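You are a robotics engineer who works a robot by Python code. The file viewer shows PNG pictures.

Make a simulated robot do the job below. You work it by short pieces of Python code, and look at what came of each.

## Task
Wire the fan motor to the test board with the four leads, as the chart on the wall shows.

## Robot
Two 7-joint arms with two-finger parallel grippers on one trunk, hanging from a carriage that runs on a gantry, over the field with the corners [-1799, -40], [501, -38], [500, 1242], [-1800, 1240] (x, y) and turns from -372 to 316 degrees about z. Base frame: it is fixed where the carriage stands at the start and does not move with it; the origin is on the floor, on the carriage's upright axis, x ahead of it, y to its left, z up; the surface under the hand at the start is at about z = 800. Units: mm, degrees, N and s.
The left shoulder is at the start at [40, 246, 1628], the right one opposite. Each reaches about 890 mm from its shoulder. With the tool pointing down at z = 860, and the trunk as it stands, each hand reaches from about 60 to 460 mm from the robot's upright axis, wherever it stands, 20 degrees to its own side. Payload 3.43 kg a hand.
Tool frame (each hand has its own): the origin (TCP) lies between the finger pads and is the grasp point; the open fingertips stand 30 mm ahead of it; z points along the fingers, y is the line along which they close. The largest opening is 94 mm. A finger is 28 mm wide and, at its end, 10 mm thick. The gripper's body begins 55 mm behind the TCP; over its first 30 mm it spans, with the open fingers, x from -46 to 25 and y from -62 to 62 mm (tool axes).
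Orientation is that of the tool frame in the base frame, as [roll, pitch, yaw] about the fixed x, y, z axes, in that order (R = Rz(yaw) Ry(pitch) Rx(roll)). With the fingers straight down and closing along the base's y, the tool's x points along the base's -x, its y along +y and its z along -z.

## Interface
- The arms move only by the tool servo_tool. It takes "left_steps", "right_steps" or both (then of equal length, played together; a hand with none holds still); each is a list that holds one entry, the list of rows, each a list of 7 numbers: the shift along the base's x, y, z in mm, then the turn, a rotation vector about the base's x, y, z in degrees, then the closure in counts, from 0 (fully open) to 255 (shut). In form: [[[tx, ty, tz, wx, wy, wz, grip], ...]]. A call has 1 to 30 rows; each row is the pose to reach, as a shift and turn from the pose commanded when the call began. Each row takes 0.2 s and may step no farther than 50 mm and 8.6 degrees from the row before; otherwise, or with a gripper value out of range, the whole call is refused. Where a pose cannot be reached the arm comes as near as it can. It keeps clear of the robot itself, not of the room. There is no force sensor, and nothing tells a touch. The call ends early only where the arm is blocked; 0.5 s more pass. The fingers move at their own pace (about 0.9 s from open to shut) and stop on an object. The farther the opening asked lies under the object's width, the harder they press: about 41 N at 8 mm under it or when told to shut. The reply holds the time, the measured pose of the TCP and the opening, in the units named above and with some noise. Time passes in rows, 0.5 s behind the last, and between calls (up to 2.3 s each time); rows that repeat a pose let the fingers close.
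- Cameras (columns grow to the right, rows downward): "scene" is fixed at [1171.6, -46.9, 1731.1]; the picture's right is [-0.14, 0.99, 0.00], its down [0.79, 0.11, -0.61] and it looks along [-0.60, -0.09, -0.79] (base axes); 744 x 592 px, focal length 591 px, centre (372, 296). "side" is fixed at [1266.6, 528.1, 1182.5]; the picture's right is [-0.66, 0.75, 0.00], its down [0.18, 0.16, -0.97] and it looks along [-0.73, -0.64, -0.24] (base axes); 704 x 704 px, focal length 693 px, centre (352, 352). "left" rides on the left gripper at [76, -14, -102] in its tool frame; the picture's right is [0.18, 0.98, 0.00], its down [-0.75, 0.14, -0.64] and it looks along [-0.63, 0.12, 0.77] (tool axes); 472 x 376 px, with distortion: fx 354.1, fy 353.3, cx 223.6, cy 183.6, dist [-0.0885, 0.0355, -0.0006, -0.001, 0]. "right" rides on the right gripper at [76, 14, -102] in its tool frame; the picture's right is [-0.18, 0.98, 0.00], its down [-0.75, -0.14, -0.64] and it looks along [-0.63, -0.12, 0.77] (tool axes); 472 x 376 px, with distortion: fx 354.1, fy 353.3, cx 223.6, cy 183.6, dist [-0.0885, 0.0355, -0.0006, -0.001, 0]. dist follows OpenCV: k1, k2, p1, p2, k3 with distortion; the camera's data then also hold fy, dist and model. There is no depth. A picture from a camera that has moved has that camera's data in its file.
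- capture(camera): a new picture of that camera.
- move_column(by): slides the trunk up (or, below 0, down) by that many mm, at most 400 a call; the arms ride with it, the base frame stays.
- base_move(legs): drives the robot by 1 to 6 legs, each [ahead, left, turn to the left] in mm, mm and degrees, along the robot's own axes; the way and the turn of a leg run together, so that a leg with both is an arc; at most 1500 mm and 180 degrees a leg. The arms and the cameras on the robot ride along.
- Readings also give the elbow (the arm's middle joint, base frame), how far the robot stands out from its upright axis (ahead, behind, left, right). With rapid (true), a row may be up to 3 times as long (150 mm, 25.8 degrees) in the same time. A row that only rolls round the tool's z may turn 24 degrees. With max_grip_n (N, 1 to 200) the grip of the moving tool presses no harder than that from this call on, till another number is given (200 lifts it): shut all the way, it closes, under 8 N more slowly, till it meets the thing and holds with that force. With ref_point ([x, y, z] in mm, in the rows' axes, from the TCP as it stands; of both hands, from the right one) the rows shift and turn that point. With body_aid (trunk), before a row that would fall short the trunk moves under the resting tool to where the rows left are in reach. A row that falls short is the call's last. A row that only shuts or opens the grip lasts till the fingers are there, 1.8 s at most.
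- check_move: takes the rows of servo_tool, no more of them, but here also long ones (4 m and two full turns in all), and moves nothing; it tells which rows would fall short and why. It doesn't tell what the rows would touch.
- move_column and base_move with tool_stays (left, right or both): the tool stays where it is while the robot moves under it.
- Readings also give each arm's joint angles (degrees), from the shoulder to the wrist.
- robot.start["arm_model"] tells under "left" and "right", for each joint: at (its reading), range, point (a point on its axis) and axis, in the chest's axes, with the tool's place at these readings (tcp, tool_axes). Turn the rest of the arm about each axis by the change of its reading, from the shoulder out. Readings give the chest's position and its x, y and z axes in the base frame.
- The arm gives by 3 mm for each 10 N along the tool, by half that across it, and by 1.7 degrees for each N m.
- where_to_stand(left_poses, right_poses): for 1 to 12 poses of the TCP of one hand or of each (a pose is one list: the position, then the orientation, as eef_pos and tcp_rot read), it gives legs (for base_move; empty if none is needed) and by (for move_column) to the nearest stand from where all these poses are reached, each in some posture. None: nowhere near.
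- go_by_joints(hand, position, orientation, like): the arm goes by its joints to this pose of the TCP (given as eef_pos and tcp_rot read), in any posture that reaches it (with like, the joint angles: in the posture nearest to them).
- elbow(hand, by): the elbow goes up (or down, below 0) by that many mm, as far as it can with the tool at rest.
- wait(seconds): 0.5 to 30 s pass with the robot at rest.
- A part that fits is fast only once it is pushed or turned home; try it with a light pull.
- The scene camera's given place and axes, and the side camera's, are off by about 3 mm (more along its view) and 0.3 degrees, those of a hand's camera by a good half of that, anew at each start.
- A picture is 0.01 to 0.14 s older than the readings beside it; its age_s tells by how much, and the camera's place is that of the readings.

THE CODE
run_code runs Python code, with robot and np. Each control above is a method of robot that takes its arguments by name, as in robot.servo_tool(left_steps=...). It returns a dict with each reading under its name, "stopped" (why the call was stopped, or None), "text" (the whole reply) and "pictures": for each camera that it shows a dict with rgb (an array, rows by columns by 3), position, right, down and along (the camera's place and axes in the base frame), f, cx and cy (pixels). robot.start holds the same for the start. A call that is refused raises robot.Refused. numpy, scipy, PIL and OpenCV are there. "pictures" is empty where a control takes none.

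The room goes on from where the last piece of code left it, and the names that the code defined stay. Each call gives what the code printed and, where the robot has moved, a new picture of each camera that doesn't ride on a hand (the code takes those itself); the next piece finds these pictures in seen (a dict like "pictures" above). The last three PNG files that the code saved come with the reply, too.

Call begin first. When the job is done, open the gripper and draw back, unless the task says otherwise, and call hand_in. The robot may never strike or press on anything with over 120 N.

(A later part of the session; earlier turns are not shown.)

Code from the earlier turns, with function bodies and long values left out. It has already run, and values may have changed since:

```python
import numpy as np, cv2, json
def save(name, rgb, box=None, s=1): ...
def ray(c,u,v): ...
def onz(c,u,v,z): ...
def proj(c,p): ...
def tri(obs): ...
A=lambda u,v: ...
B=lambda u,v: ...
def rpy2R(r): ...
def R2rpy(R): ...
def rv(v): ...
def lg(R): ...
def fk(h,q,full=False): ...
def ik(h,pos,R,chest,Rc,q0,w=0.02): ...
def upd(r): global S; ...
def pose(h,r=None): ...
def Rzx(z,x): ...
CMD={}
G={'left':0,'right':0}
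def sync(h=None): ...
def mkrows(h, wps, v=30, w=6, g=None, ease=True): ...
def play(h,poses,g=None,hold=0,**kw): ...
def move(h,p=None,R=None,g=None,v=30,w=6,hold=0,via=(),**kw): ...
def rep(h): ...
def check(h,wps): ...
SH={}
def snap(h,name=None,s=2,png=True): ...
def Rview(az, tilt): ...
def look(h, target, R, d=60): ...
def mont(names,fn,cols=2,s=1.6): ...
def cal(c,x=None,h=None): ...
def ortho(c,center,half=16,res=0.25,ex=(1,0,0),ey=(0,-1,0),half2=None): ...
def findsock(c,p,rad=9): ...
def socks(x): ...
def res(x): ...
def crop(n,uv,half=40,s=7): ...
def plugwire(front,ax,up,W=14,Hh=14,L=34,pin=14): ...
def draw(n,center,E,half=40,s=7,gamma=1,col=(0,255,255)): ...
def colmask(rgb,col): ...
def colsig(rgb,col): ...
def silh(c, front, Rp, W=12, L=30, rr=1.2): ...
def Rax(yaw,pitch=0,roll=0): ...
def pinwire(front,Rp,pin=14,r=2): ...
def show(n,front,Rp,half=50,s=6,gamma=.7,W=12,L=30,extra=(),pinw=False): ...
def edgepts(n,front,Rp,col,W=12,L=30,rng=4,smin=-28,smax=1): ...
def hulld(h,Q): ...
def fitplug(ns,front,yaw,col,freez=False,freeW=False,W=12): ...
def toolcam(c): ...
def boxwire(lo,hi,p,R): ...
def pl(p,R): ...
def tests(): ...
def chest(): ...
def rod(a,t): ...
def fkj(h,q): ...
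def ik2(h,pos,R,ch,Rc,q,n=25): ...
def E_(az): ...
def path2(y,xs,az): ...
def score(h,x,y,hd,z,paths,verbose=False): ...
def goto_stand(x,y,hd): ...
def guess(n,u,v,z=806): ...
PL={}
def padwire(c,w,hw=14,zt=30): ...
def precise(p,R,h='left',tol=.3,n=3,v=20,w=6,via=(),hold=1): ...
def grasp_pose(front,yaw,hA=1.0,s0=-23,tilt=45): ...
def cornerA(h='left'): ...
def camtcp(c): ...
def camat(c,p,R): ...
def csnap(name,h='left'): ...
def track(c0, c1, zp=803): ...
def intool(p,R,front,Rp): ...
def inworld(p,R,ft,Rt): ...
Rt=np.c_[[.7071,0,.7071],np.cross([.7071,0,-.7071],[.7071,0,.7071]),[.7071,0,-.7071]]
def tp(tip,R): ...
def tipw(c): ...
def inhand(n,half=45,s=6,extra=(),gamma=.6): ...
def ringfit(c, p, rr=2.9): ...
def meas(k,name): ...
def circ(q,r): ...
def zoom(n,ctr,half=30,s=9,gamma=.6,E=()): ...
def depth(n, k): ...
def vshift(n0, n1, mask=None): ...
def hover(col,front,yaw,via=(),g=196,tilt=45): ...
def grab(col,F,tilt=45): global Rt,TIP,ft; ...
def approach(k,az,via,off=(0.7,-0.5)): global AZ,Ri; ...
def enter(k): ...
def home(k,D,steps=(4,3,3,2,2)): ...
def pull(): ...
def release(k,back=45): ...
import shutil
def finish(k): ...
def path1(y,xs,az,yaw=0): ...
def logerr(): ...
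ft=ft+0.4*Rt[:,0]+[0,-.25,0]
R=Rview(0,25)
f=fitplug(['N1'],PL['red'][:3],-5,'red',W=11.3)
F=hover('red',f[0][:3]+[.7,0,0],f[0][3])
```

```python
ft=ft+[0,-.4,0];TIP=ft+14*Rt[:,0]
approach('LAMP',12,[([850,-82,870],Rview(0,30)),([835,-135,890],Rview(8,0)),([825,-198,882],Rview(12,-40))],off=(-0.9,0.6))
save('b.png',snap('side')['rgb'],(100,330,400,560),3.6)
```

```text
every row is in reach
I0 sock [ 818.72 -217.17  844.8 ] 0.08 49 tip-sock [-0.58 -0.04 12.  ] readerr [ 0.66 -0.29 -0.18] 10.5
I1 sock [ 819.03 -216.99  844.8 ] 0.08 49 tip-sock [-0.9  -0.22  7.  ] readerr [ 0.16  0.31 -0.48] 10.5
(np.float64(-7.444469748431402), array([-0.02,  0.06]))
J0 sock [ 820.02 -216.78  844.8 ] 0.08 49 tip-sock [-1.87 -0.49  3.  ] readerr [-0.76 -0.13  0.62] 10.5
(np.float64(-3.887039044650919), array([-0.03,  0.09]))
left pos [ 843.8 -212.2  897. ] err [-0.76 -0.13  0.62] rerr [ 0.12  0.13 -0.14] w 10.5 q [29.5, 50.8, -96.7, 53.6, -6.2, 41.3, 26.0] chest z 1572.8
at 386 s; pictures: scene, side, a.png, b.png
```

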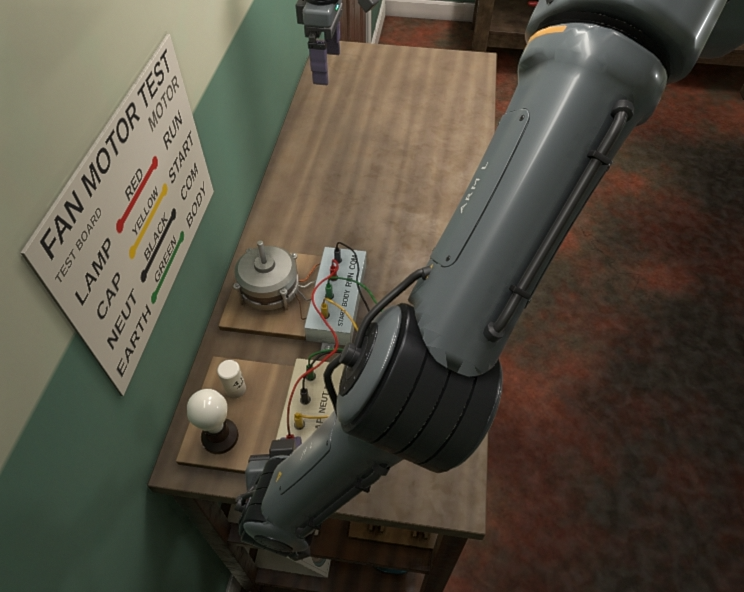

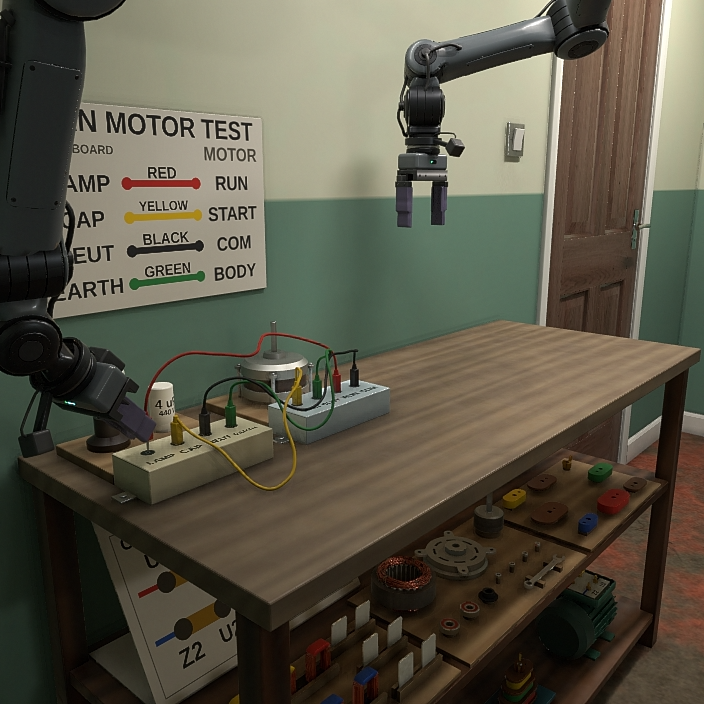

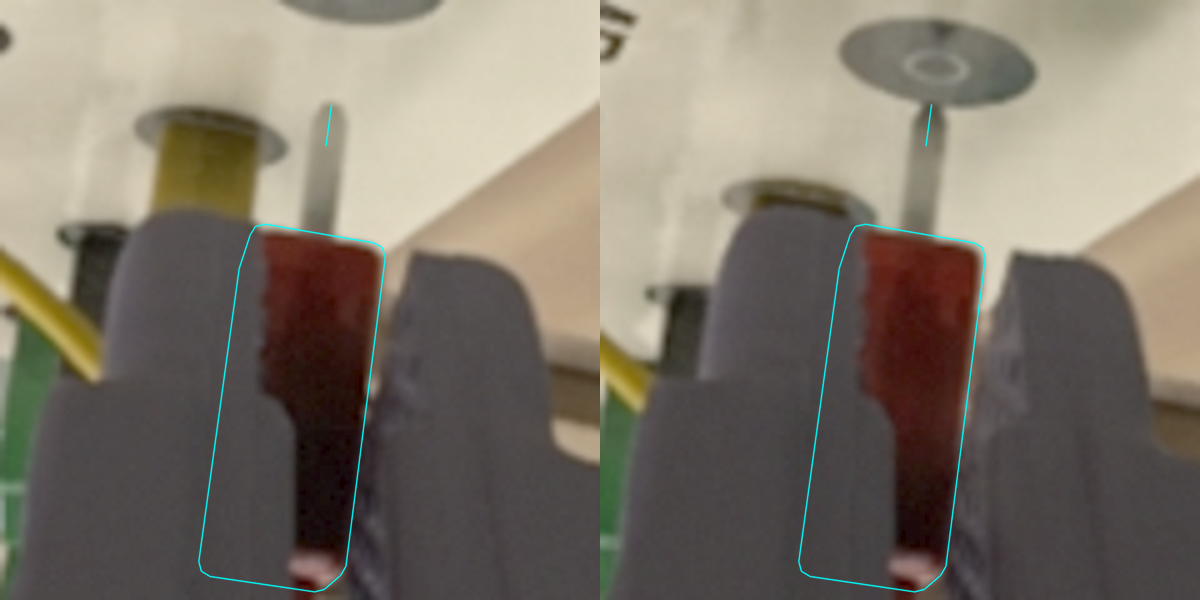

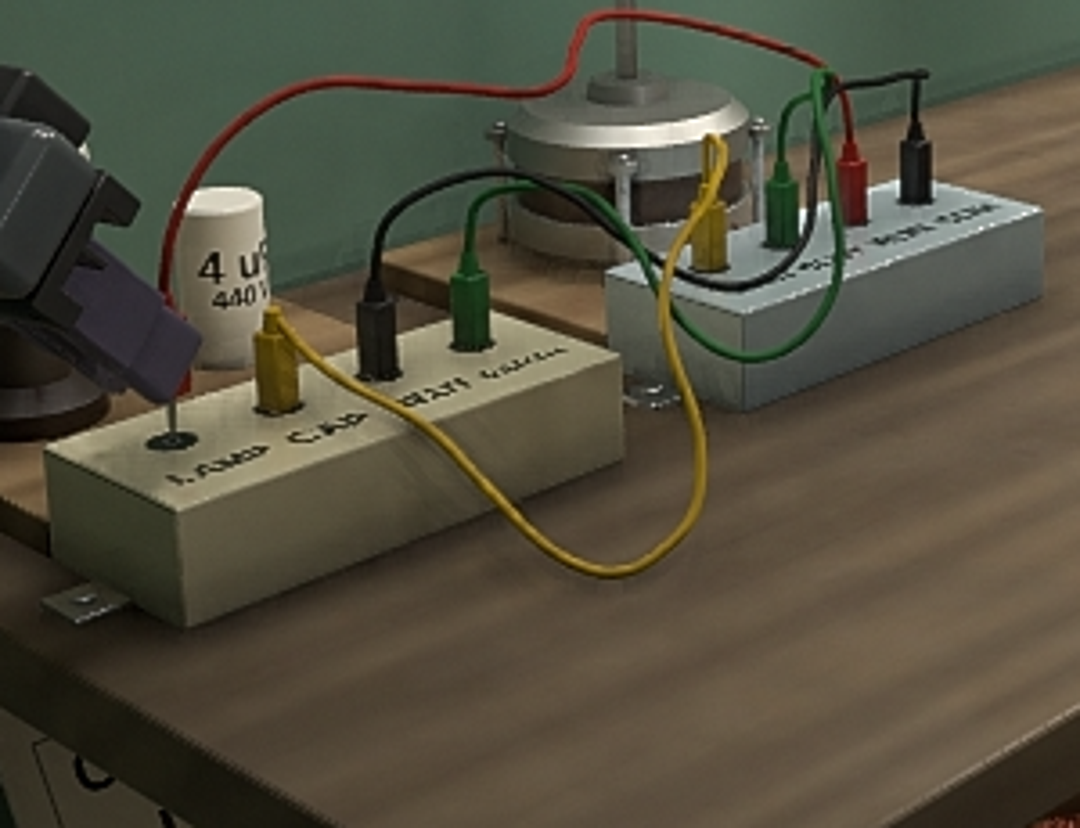

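```python
move('left',CMD['left'][0]+[.3,.05,0]);meas('LAMP','J0');print(depth('J0','LAMP'))
D=finish('LAMP')
```

```text
J0 sock [ 819.35 -216.73  844.8 ] 0.08 49 tip-sock [-0.9  -0.49  3.  ] readerr [0.44 0.22 0.32] 10.5
(np.float64(-3.4594436112666926), array([ 0.06, -0.19]))
J1 sock [ 818.84 -218.21  844.8 ] 0.18 49 tip-sock [-0.39  0.98 -0.  ] readerr [-0.06  0.82  0.12] 10.5
   cmd depth 1.1368683772161603e-13 seen (np.float64(-0.028692712408769694), array([-0.33,  1.  ]))
J2 sock [ 819.91 -216.92  844.8 ] 0.08 49 tip-sock [-1.46 -0.31 -3.  ] readerr [ 0.24  0.42 -0.28] 10.5
   cmd depth 3.0000000000001137 seen (np.float64(2.3772812981274), array([-0.05,  0.14]))
J3 sock [ 820.81 -216.65  844.8 ] 0.1 49 tip-sock [-2.36 -0.58 -5.5 ] readerr [ 0.34 -0.28  0.92] 10.5
   cmd depth 5.500000000000114 seen (np.float64(4.518741448279798), array([-0.05,  0.16]))
cmd 9.5 seen 7.66 (np.float64(3.14), 22) [ 0.74 -0.08  1.72] 10.5
cmd 12.5 seen 9.36 (np.float64(1.7), 20) [ 1.34 -0.68  2.92] 10.5
cmd 15.5 seen 11.63 (np.float64(2.27), 20) [-0.56  0.72  3.72] 10.5
cmd 17.5 seen 13.45 (np.float64(1.82), 22) [ 0.94 -0.98  3.02] 10.5
cmd 19.5 seen 13.45 (np.float64(-0.0), 16) [ 1.14 -0.98  4.92] 10.5
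pull (np.float64(-0.12), 18) [-0.66  0.02 -1.58]
again (np.float64(0.04), 18) [ 1.14 -0.88  4.92]
at 395 s; pictures: scene, side, c.png, a.png
```

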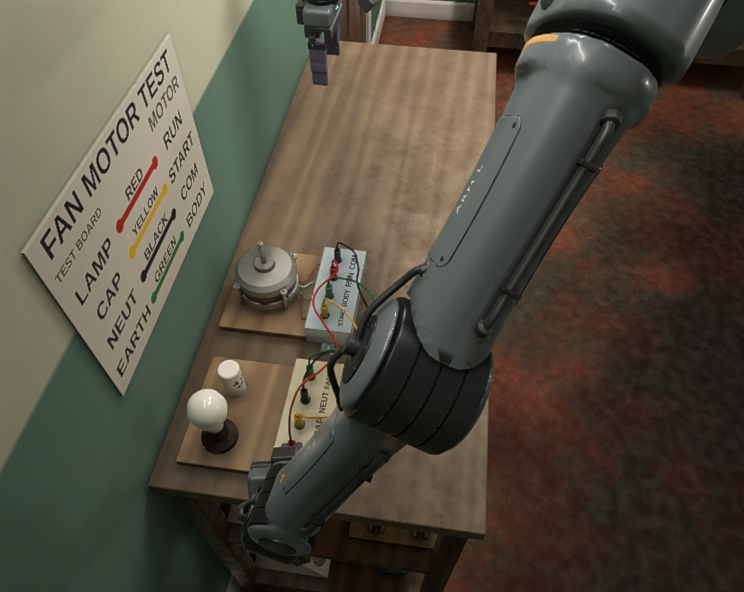

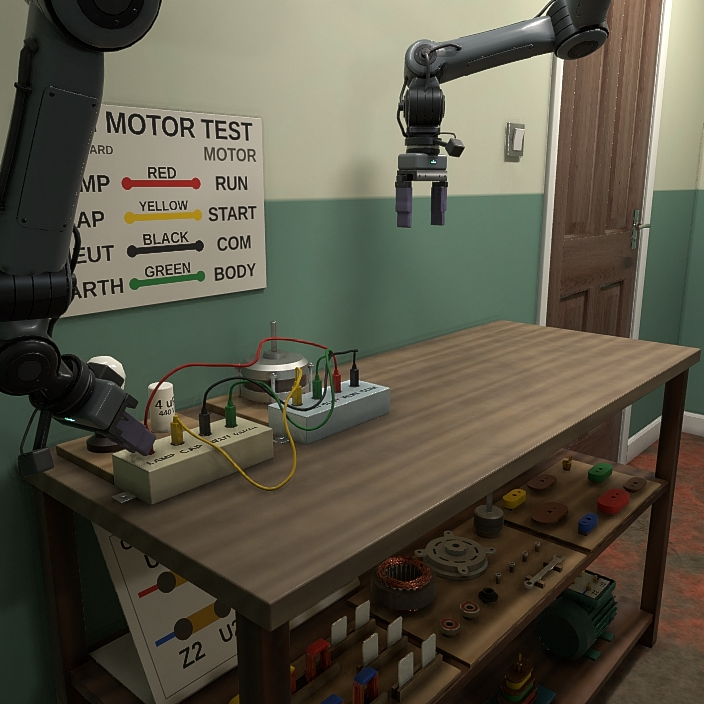

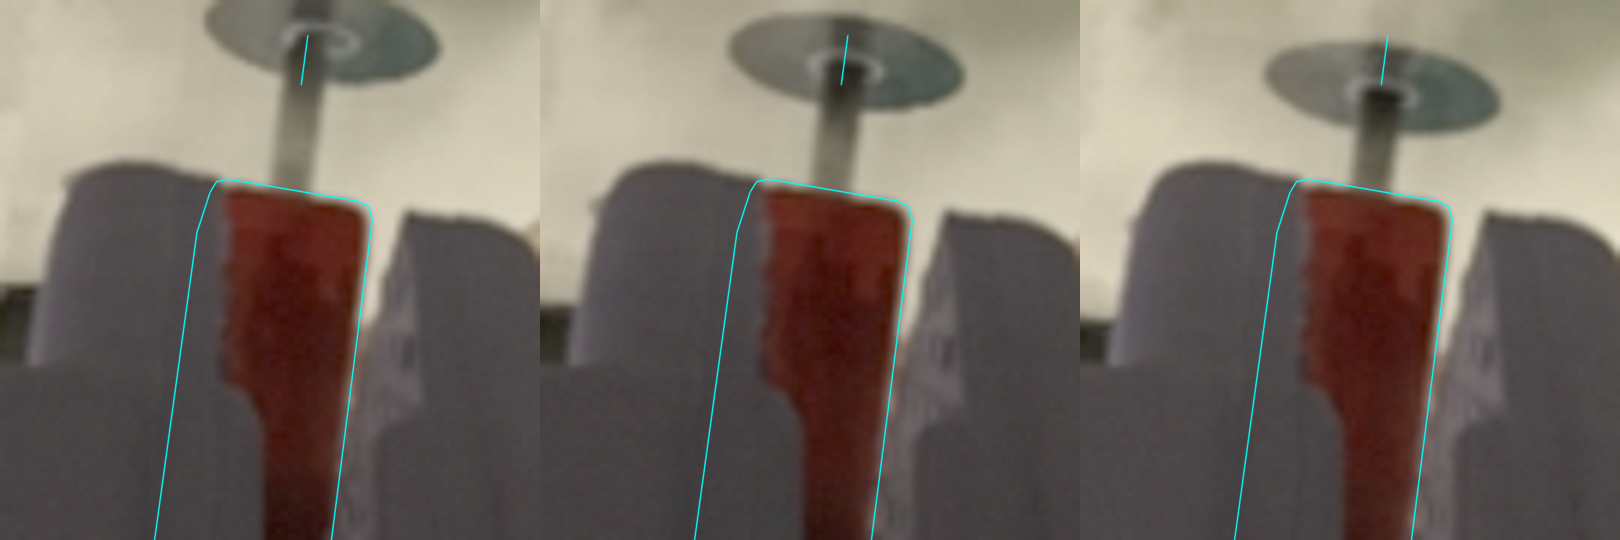

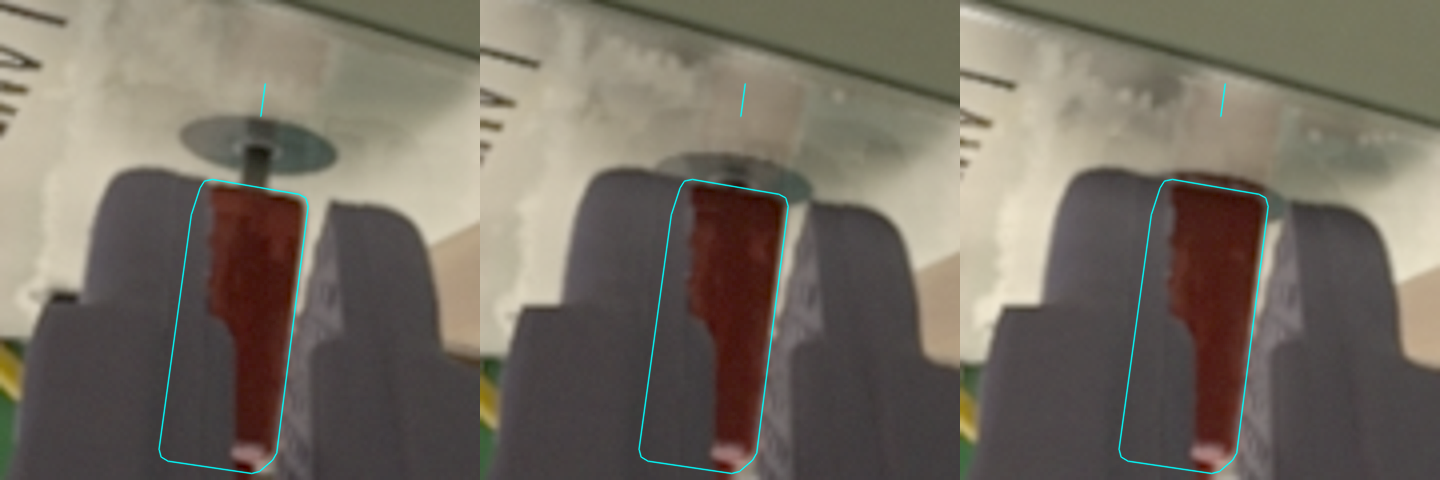

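```python
move('left',CMD['left'][0]-[0,0,1.5],v=1.5,hold=1);csnap('K');print(vshift('HOME','K'),pose('left')[0]-CMD['left'][0])
move('left',CMD['left'][0]+[0,0,1.5],v=1.5)
release('LAMP')
move('left',[890,-120,980],Rview(30,-30),v=20,w=5);rep('left')
Rv=Rview(90,-45)
VP=[[800,-110,900],[705,-110,900],[530,-110,900],[440,-110,900]]
check('left',[([850,0,990],Rview(80,-35))]+[([p[0],-30,930],Rv) for p in VP])
```

```text
(np.float64(0.09), 18) [ 1.34 -0.88  6.22]
left pos [ 890.3 -119.4  981.6] err [0.3 0.6 1.6] rerr [0.17 0.22 0.05] w 23.9 q [23.6, 78.5, -95.6, 95.4, -0.5, 8.4, 37.6] chest z 1573.6
every row is in reach
at 402 s; pictures: scene, side, b.png
```

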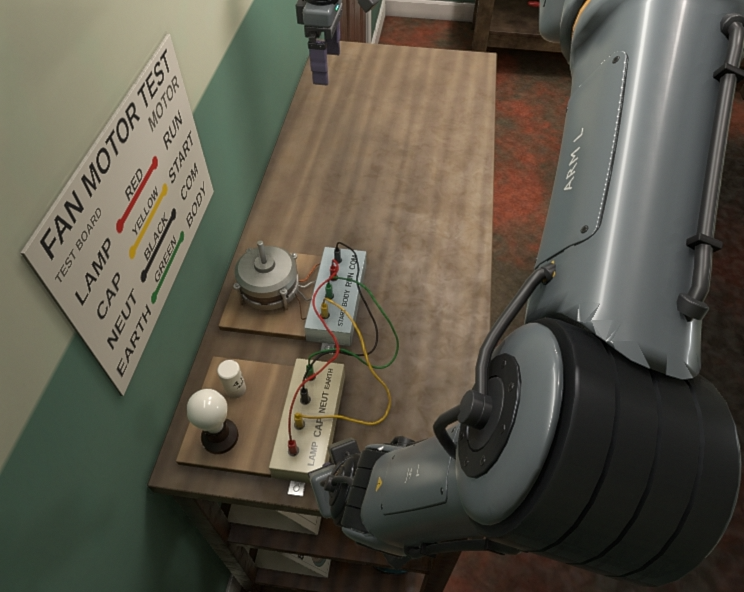

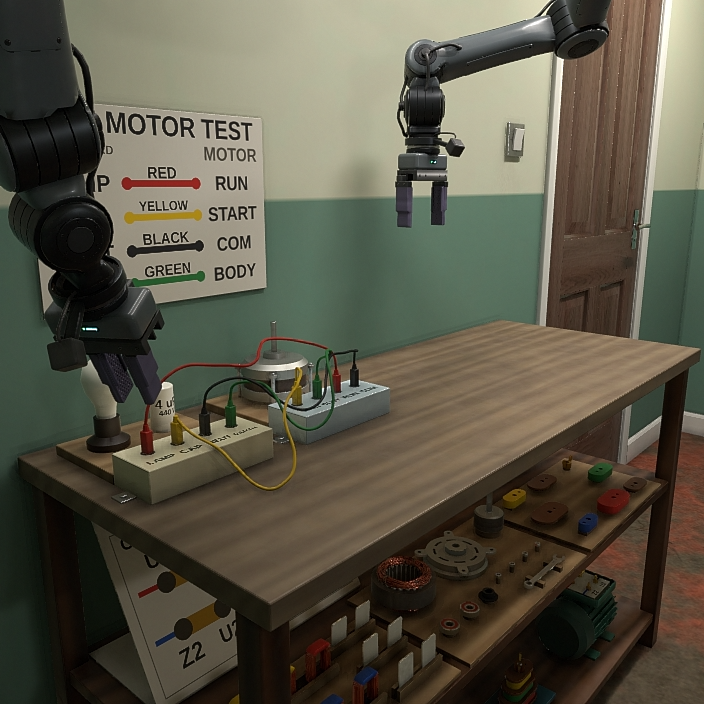

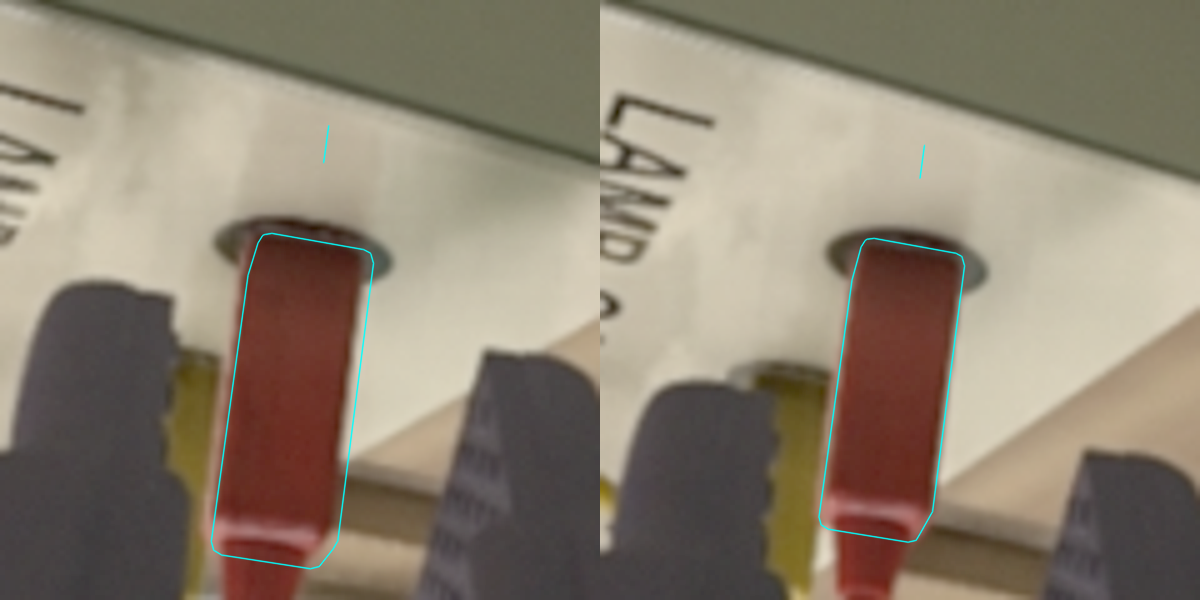

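```python
G['left']=0
move('left',[850,0,990],Rview(80,-35),v=25,w=6)
move('left',[758,-10,905],Rv,v=20,hold=1,via=[([770,-5,960],Rv)]);csnap('V1')
move('left',[495,-10,905],Rv,v=25,hold=1,via=[([758,0,950],Rv),([495,0,950],Rv)]);csnap('V2')
ims=[]
for n,x in(('V1',751.5),('V2',486.3)):
    o=ortho(cal(SH[n]),[x,-217.8,862],110,0.15,ex=(-1,0,0),ey=(0,0,-1),half2=42);ims.append((255*(o/255.)**.8).astype(np.uint8))
save('a.png',np.vstack(ims))
move('left',[560,40,1000],Rview(90,-25),v=25)
```

```text
at 413 s; pictures: scene, side, a.png
```

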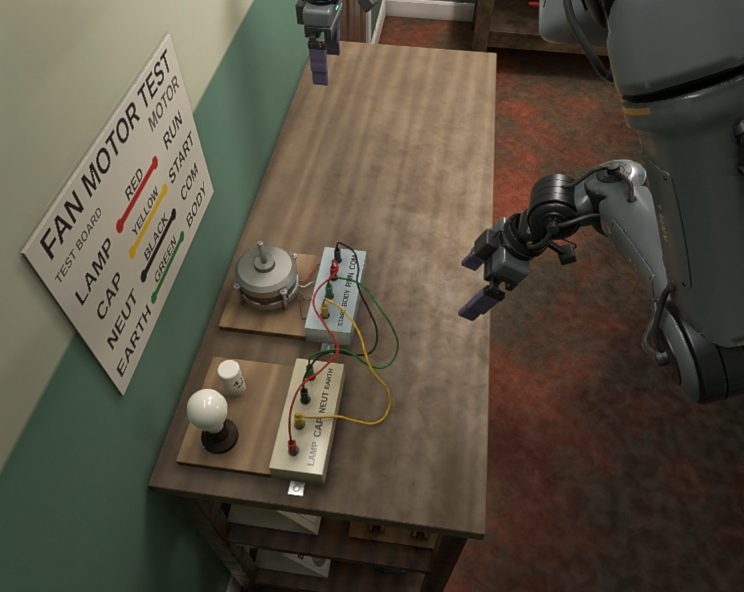

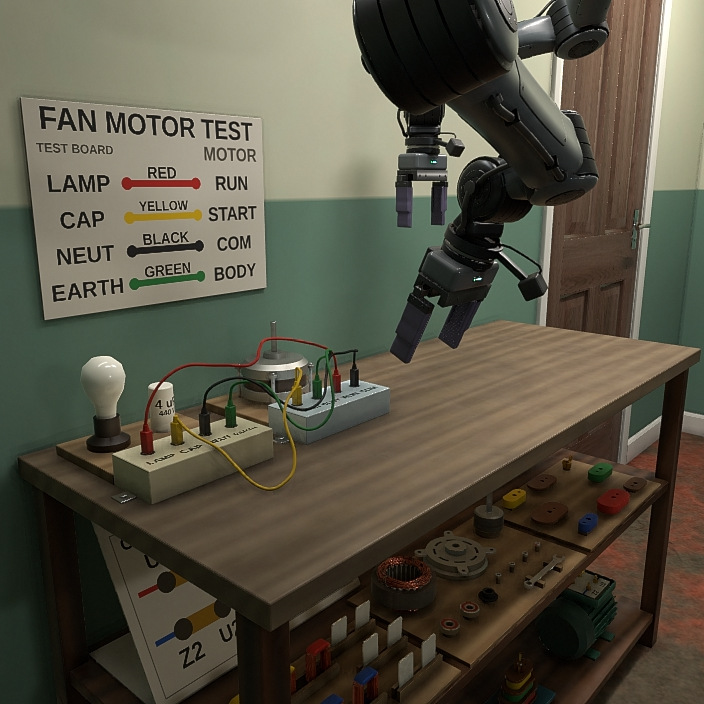

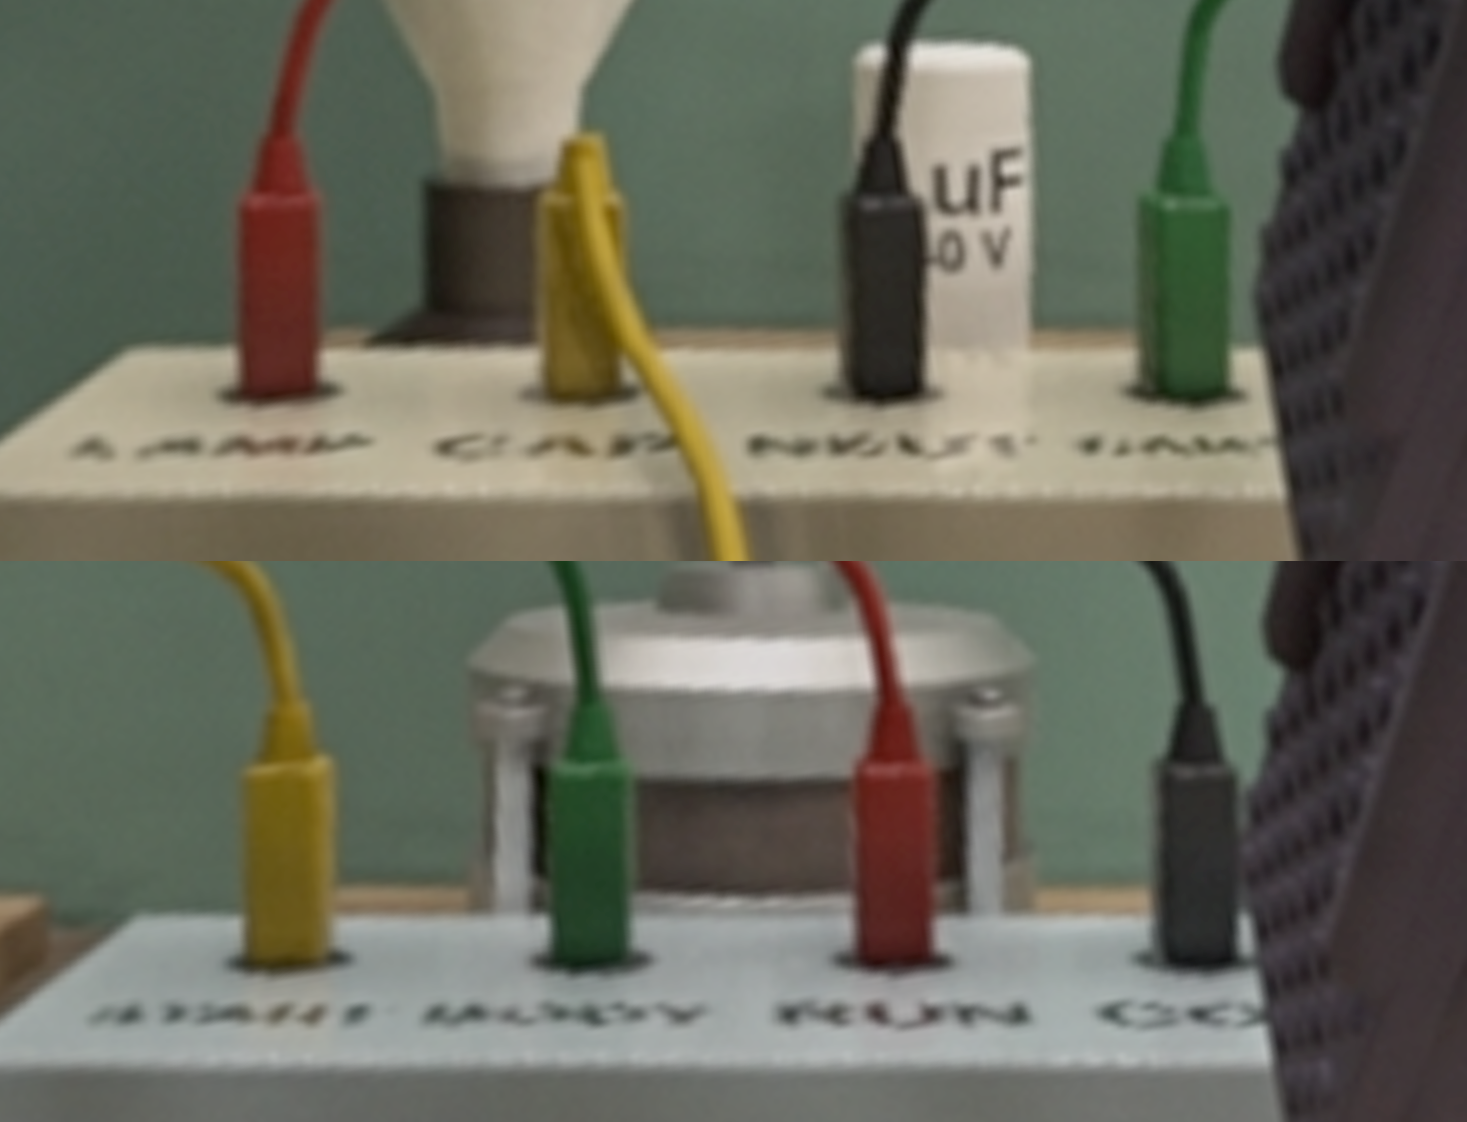

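```python
R=Rview(25,-35);p=look('left',[774,-210,880],R,75);print(p)
check('left',[([800,0,1010],Rview(70,-25)),([870,-120,990],R),(p,R)])
move('left',p,R,via=[([800,0,1010],Rview(70,-25)),([880,-130,990],R)],v=22,w=5,hold=1);csnap('V3')
c=cal(SH['V3']);o=ortho(c,[774,-190,875],60,0.12,ex=(-np.sin(np.radians(25)),np.cos(np.radians(25)),0),ey=(0,0,-1),half2=45)
save('a.png',(255*(o/255.)**.7).astype(np.uint8))
```

```text
[ 844.45 -169.22  927.78]
every row is in reach
at 418 s; pictures: scene, side, a.png
```

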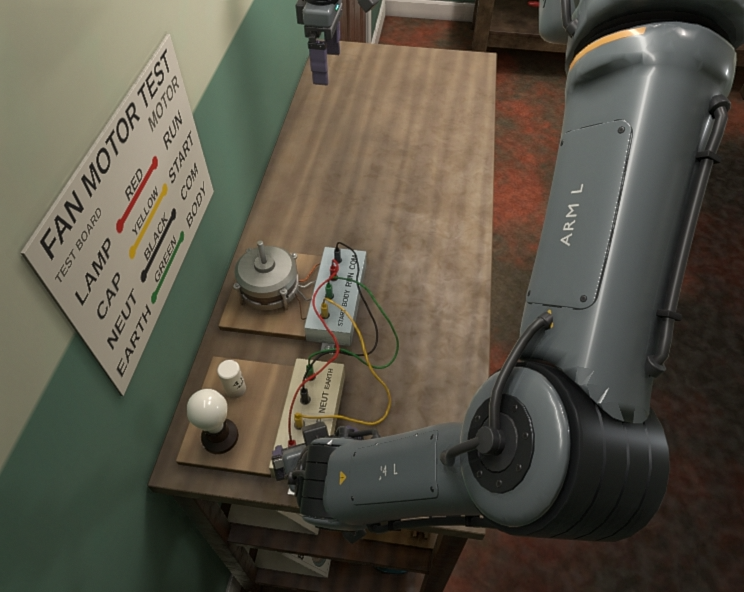

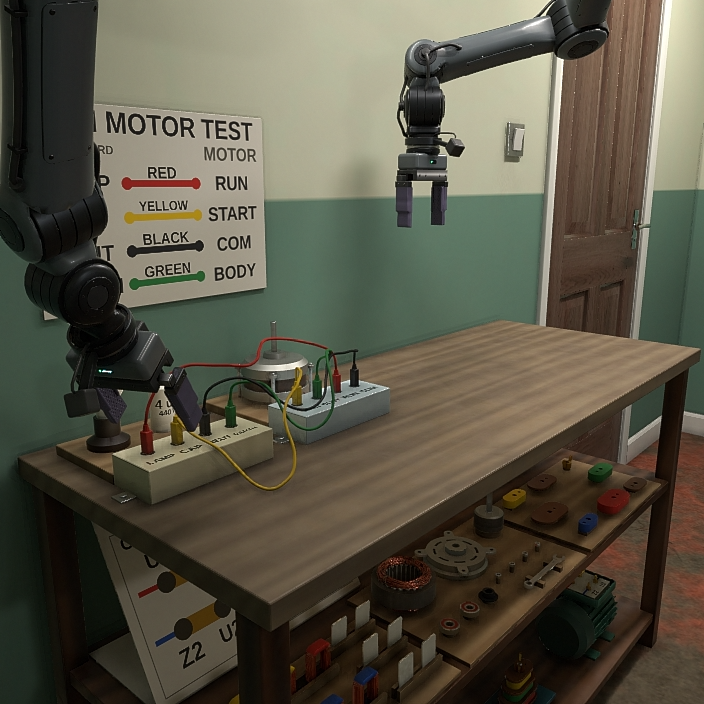

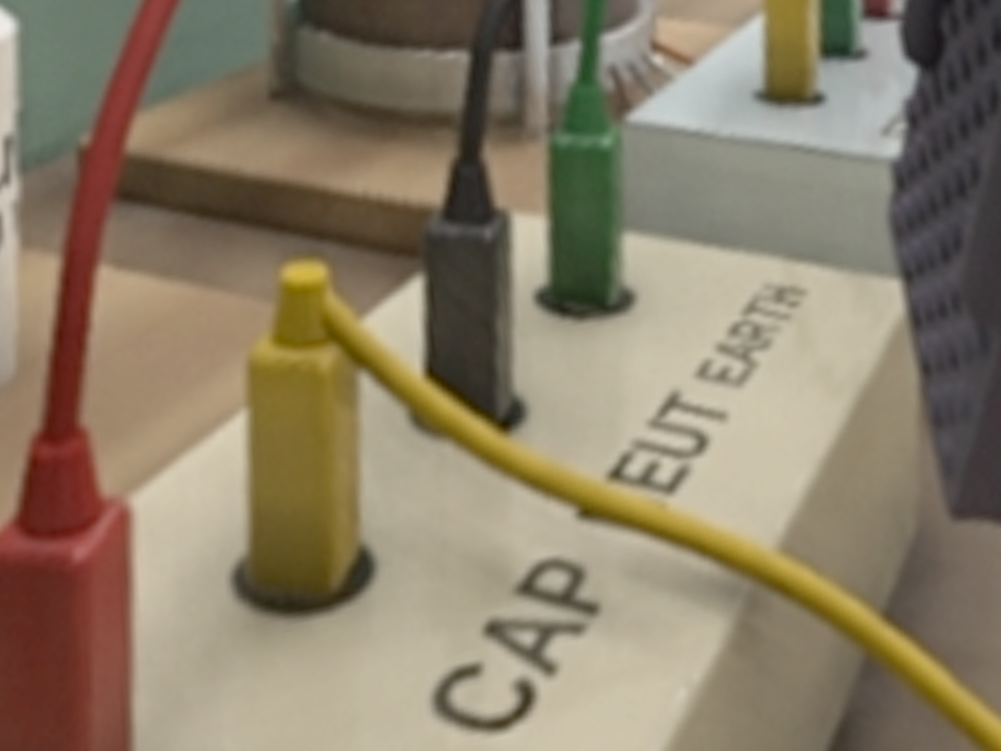

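```python
move('left',[830,30,1030],Rview(70,-25),via=[([880,-130,990],R)],v=22,w=5,hold=1)
upd(robot.base_move(legs=[[-220,-60,0]]));upd(robot.wait(seconds=3));sync();rep('left');rep('right')
save('a.png',snap('scene')['rgb'],(160,220,430,520),3.6);save('b.png',snap('side')['rgb'],(60,300,420,530),3.6)
```

```text
left pos [ 778.   250.3 1030.9] err [0. 0. 0.] rerr [0. 0. 0.] w 93.9 q [-32.9, 79.5, -66.7, 121.2, 36.4, -24.2, 47.4] chest z 1571.7
right pos [ 105.9  -54.7 1128.5] err [0. 0. 0.] rerr [0. 0. 0.] w 93.9 q [56.6, 55.5, -77.7, 101.2, -77.8, -20.8, 131.2] chest z 1571.7
at 427 s; pictures: scene, side, a.png, b.png
```

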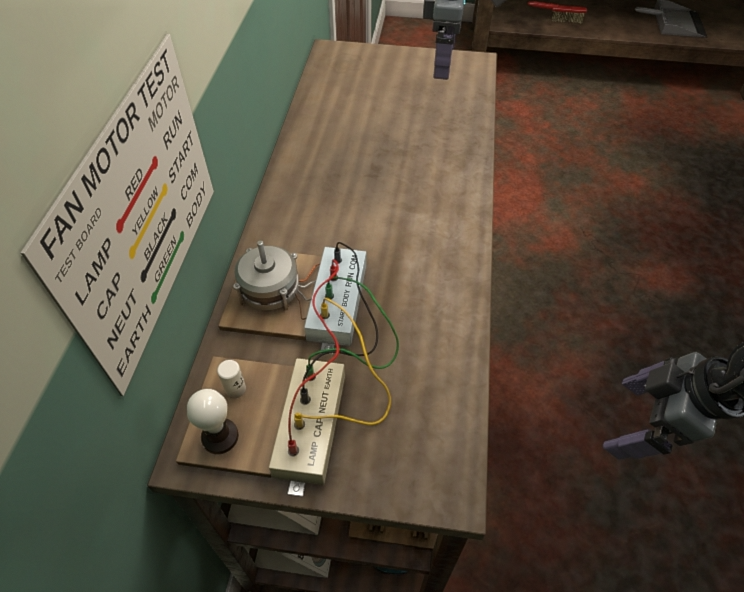

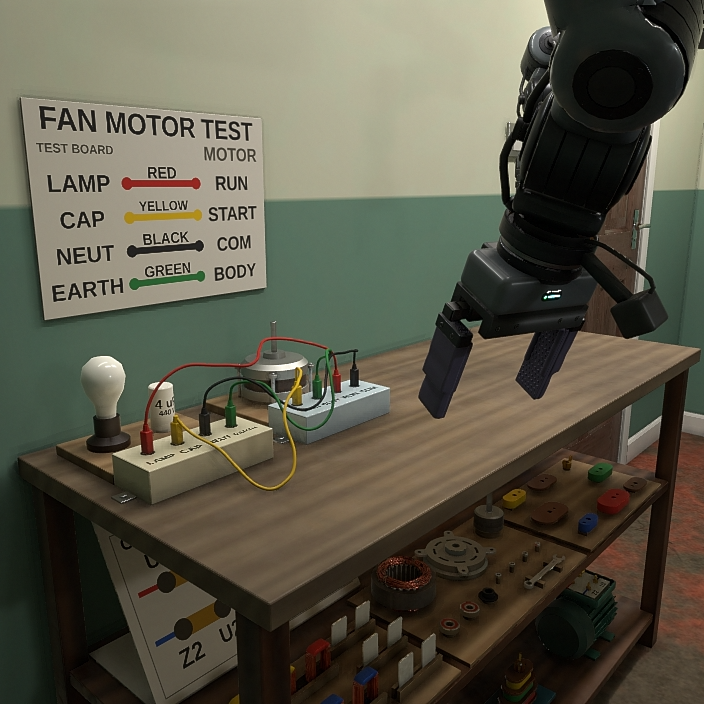

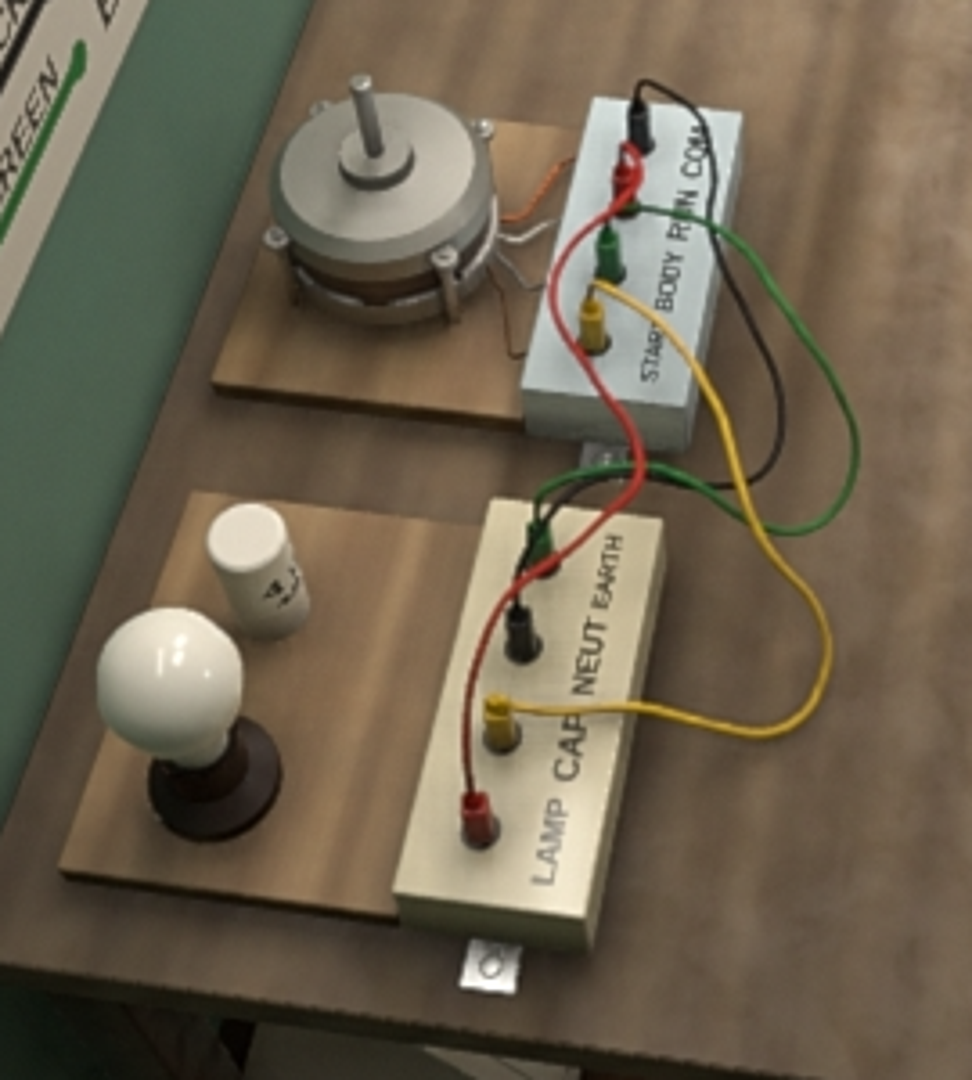

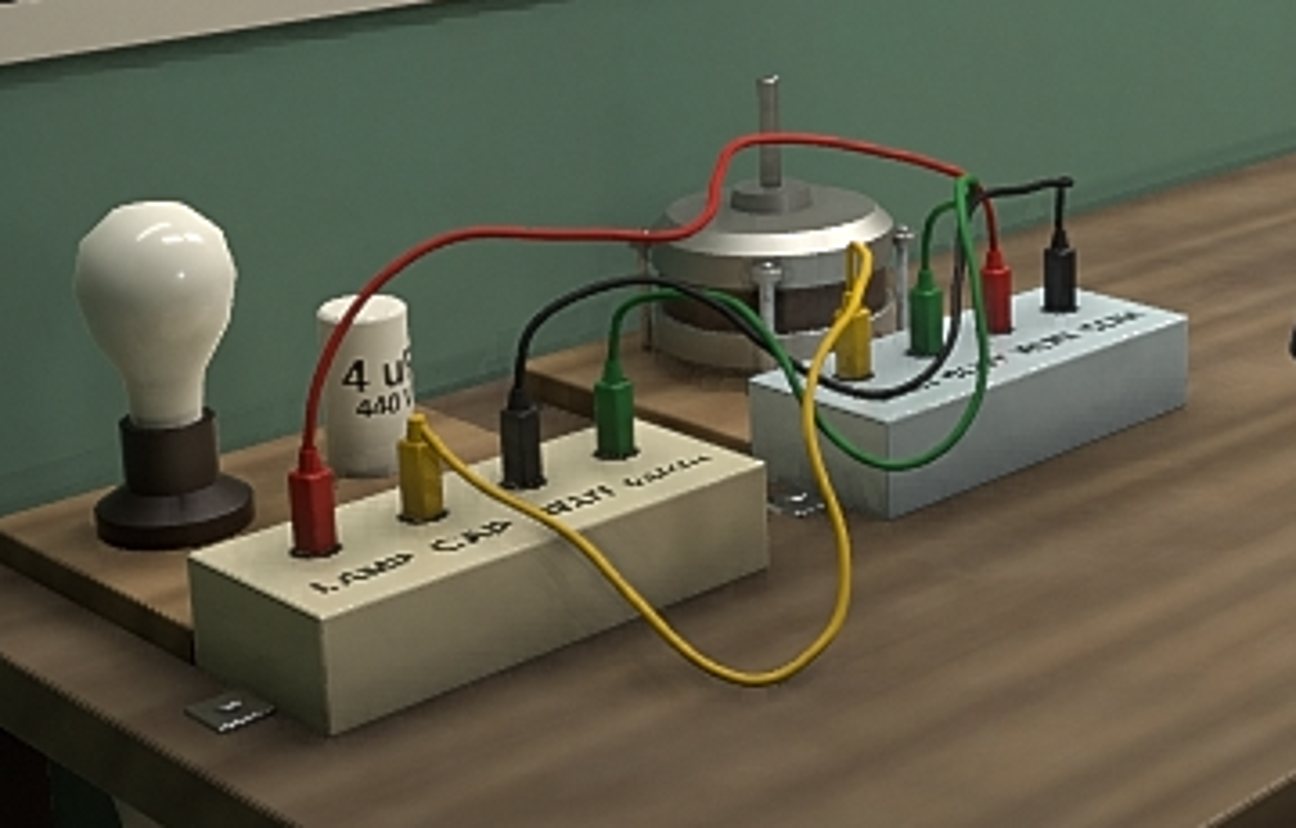

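Request:
hand_in()

```text
Handed in.
```

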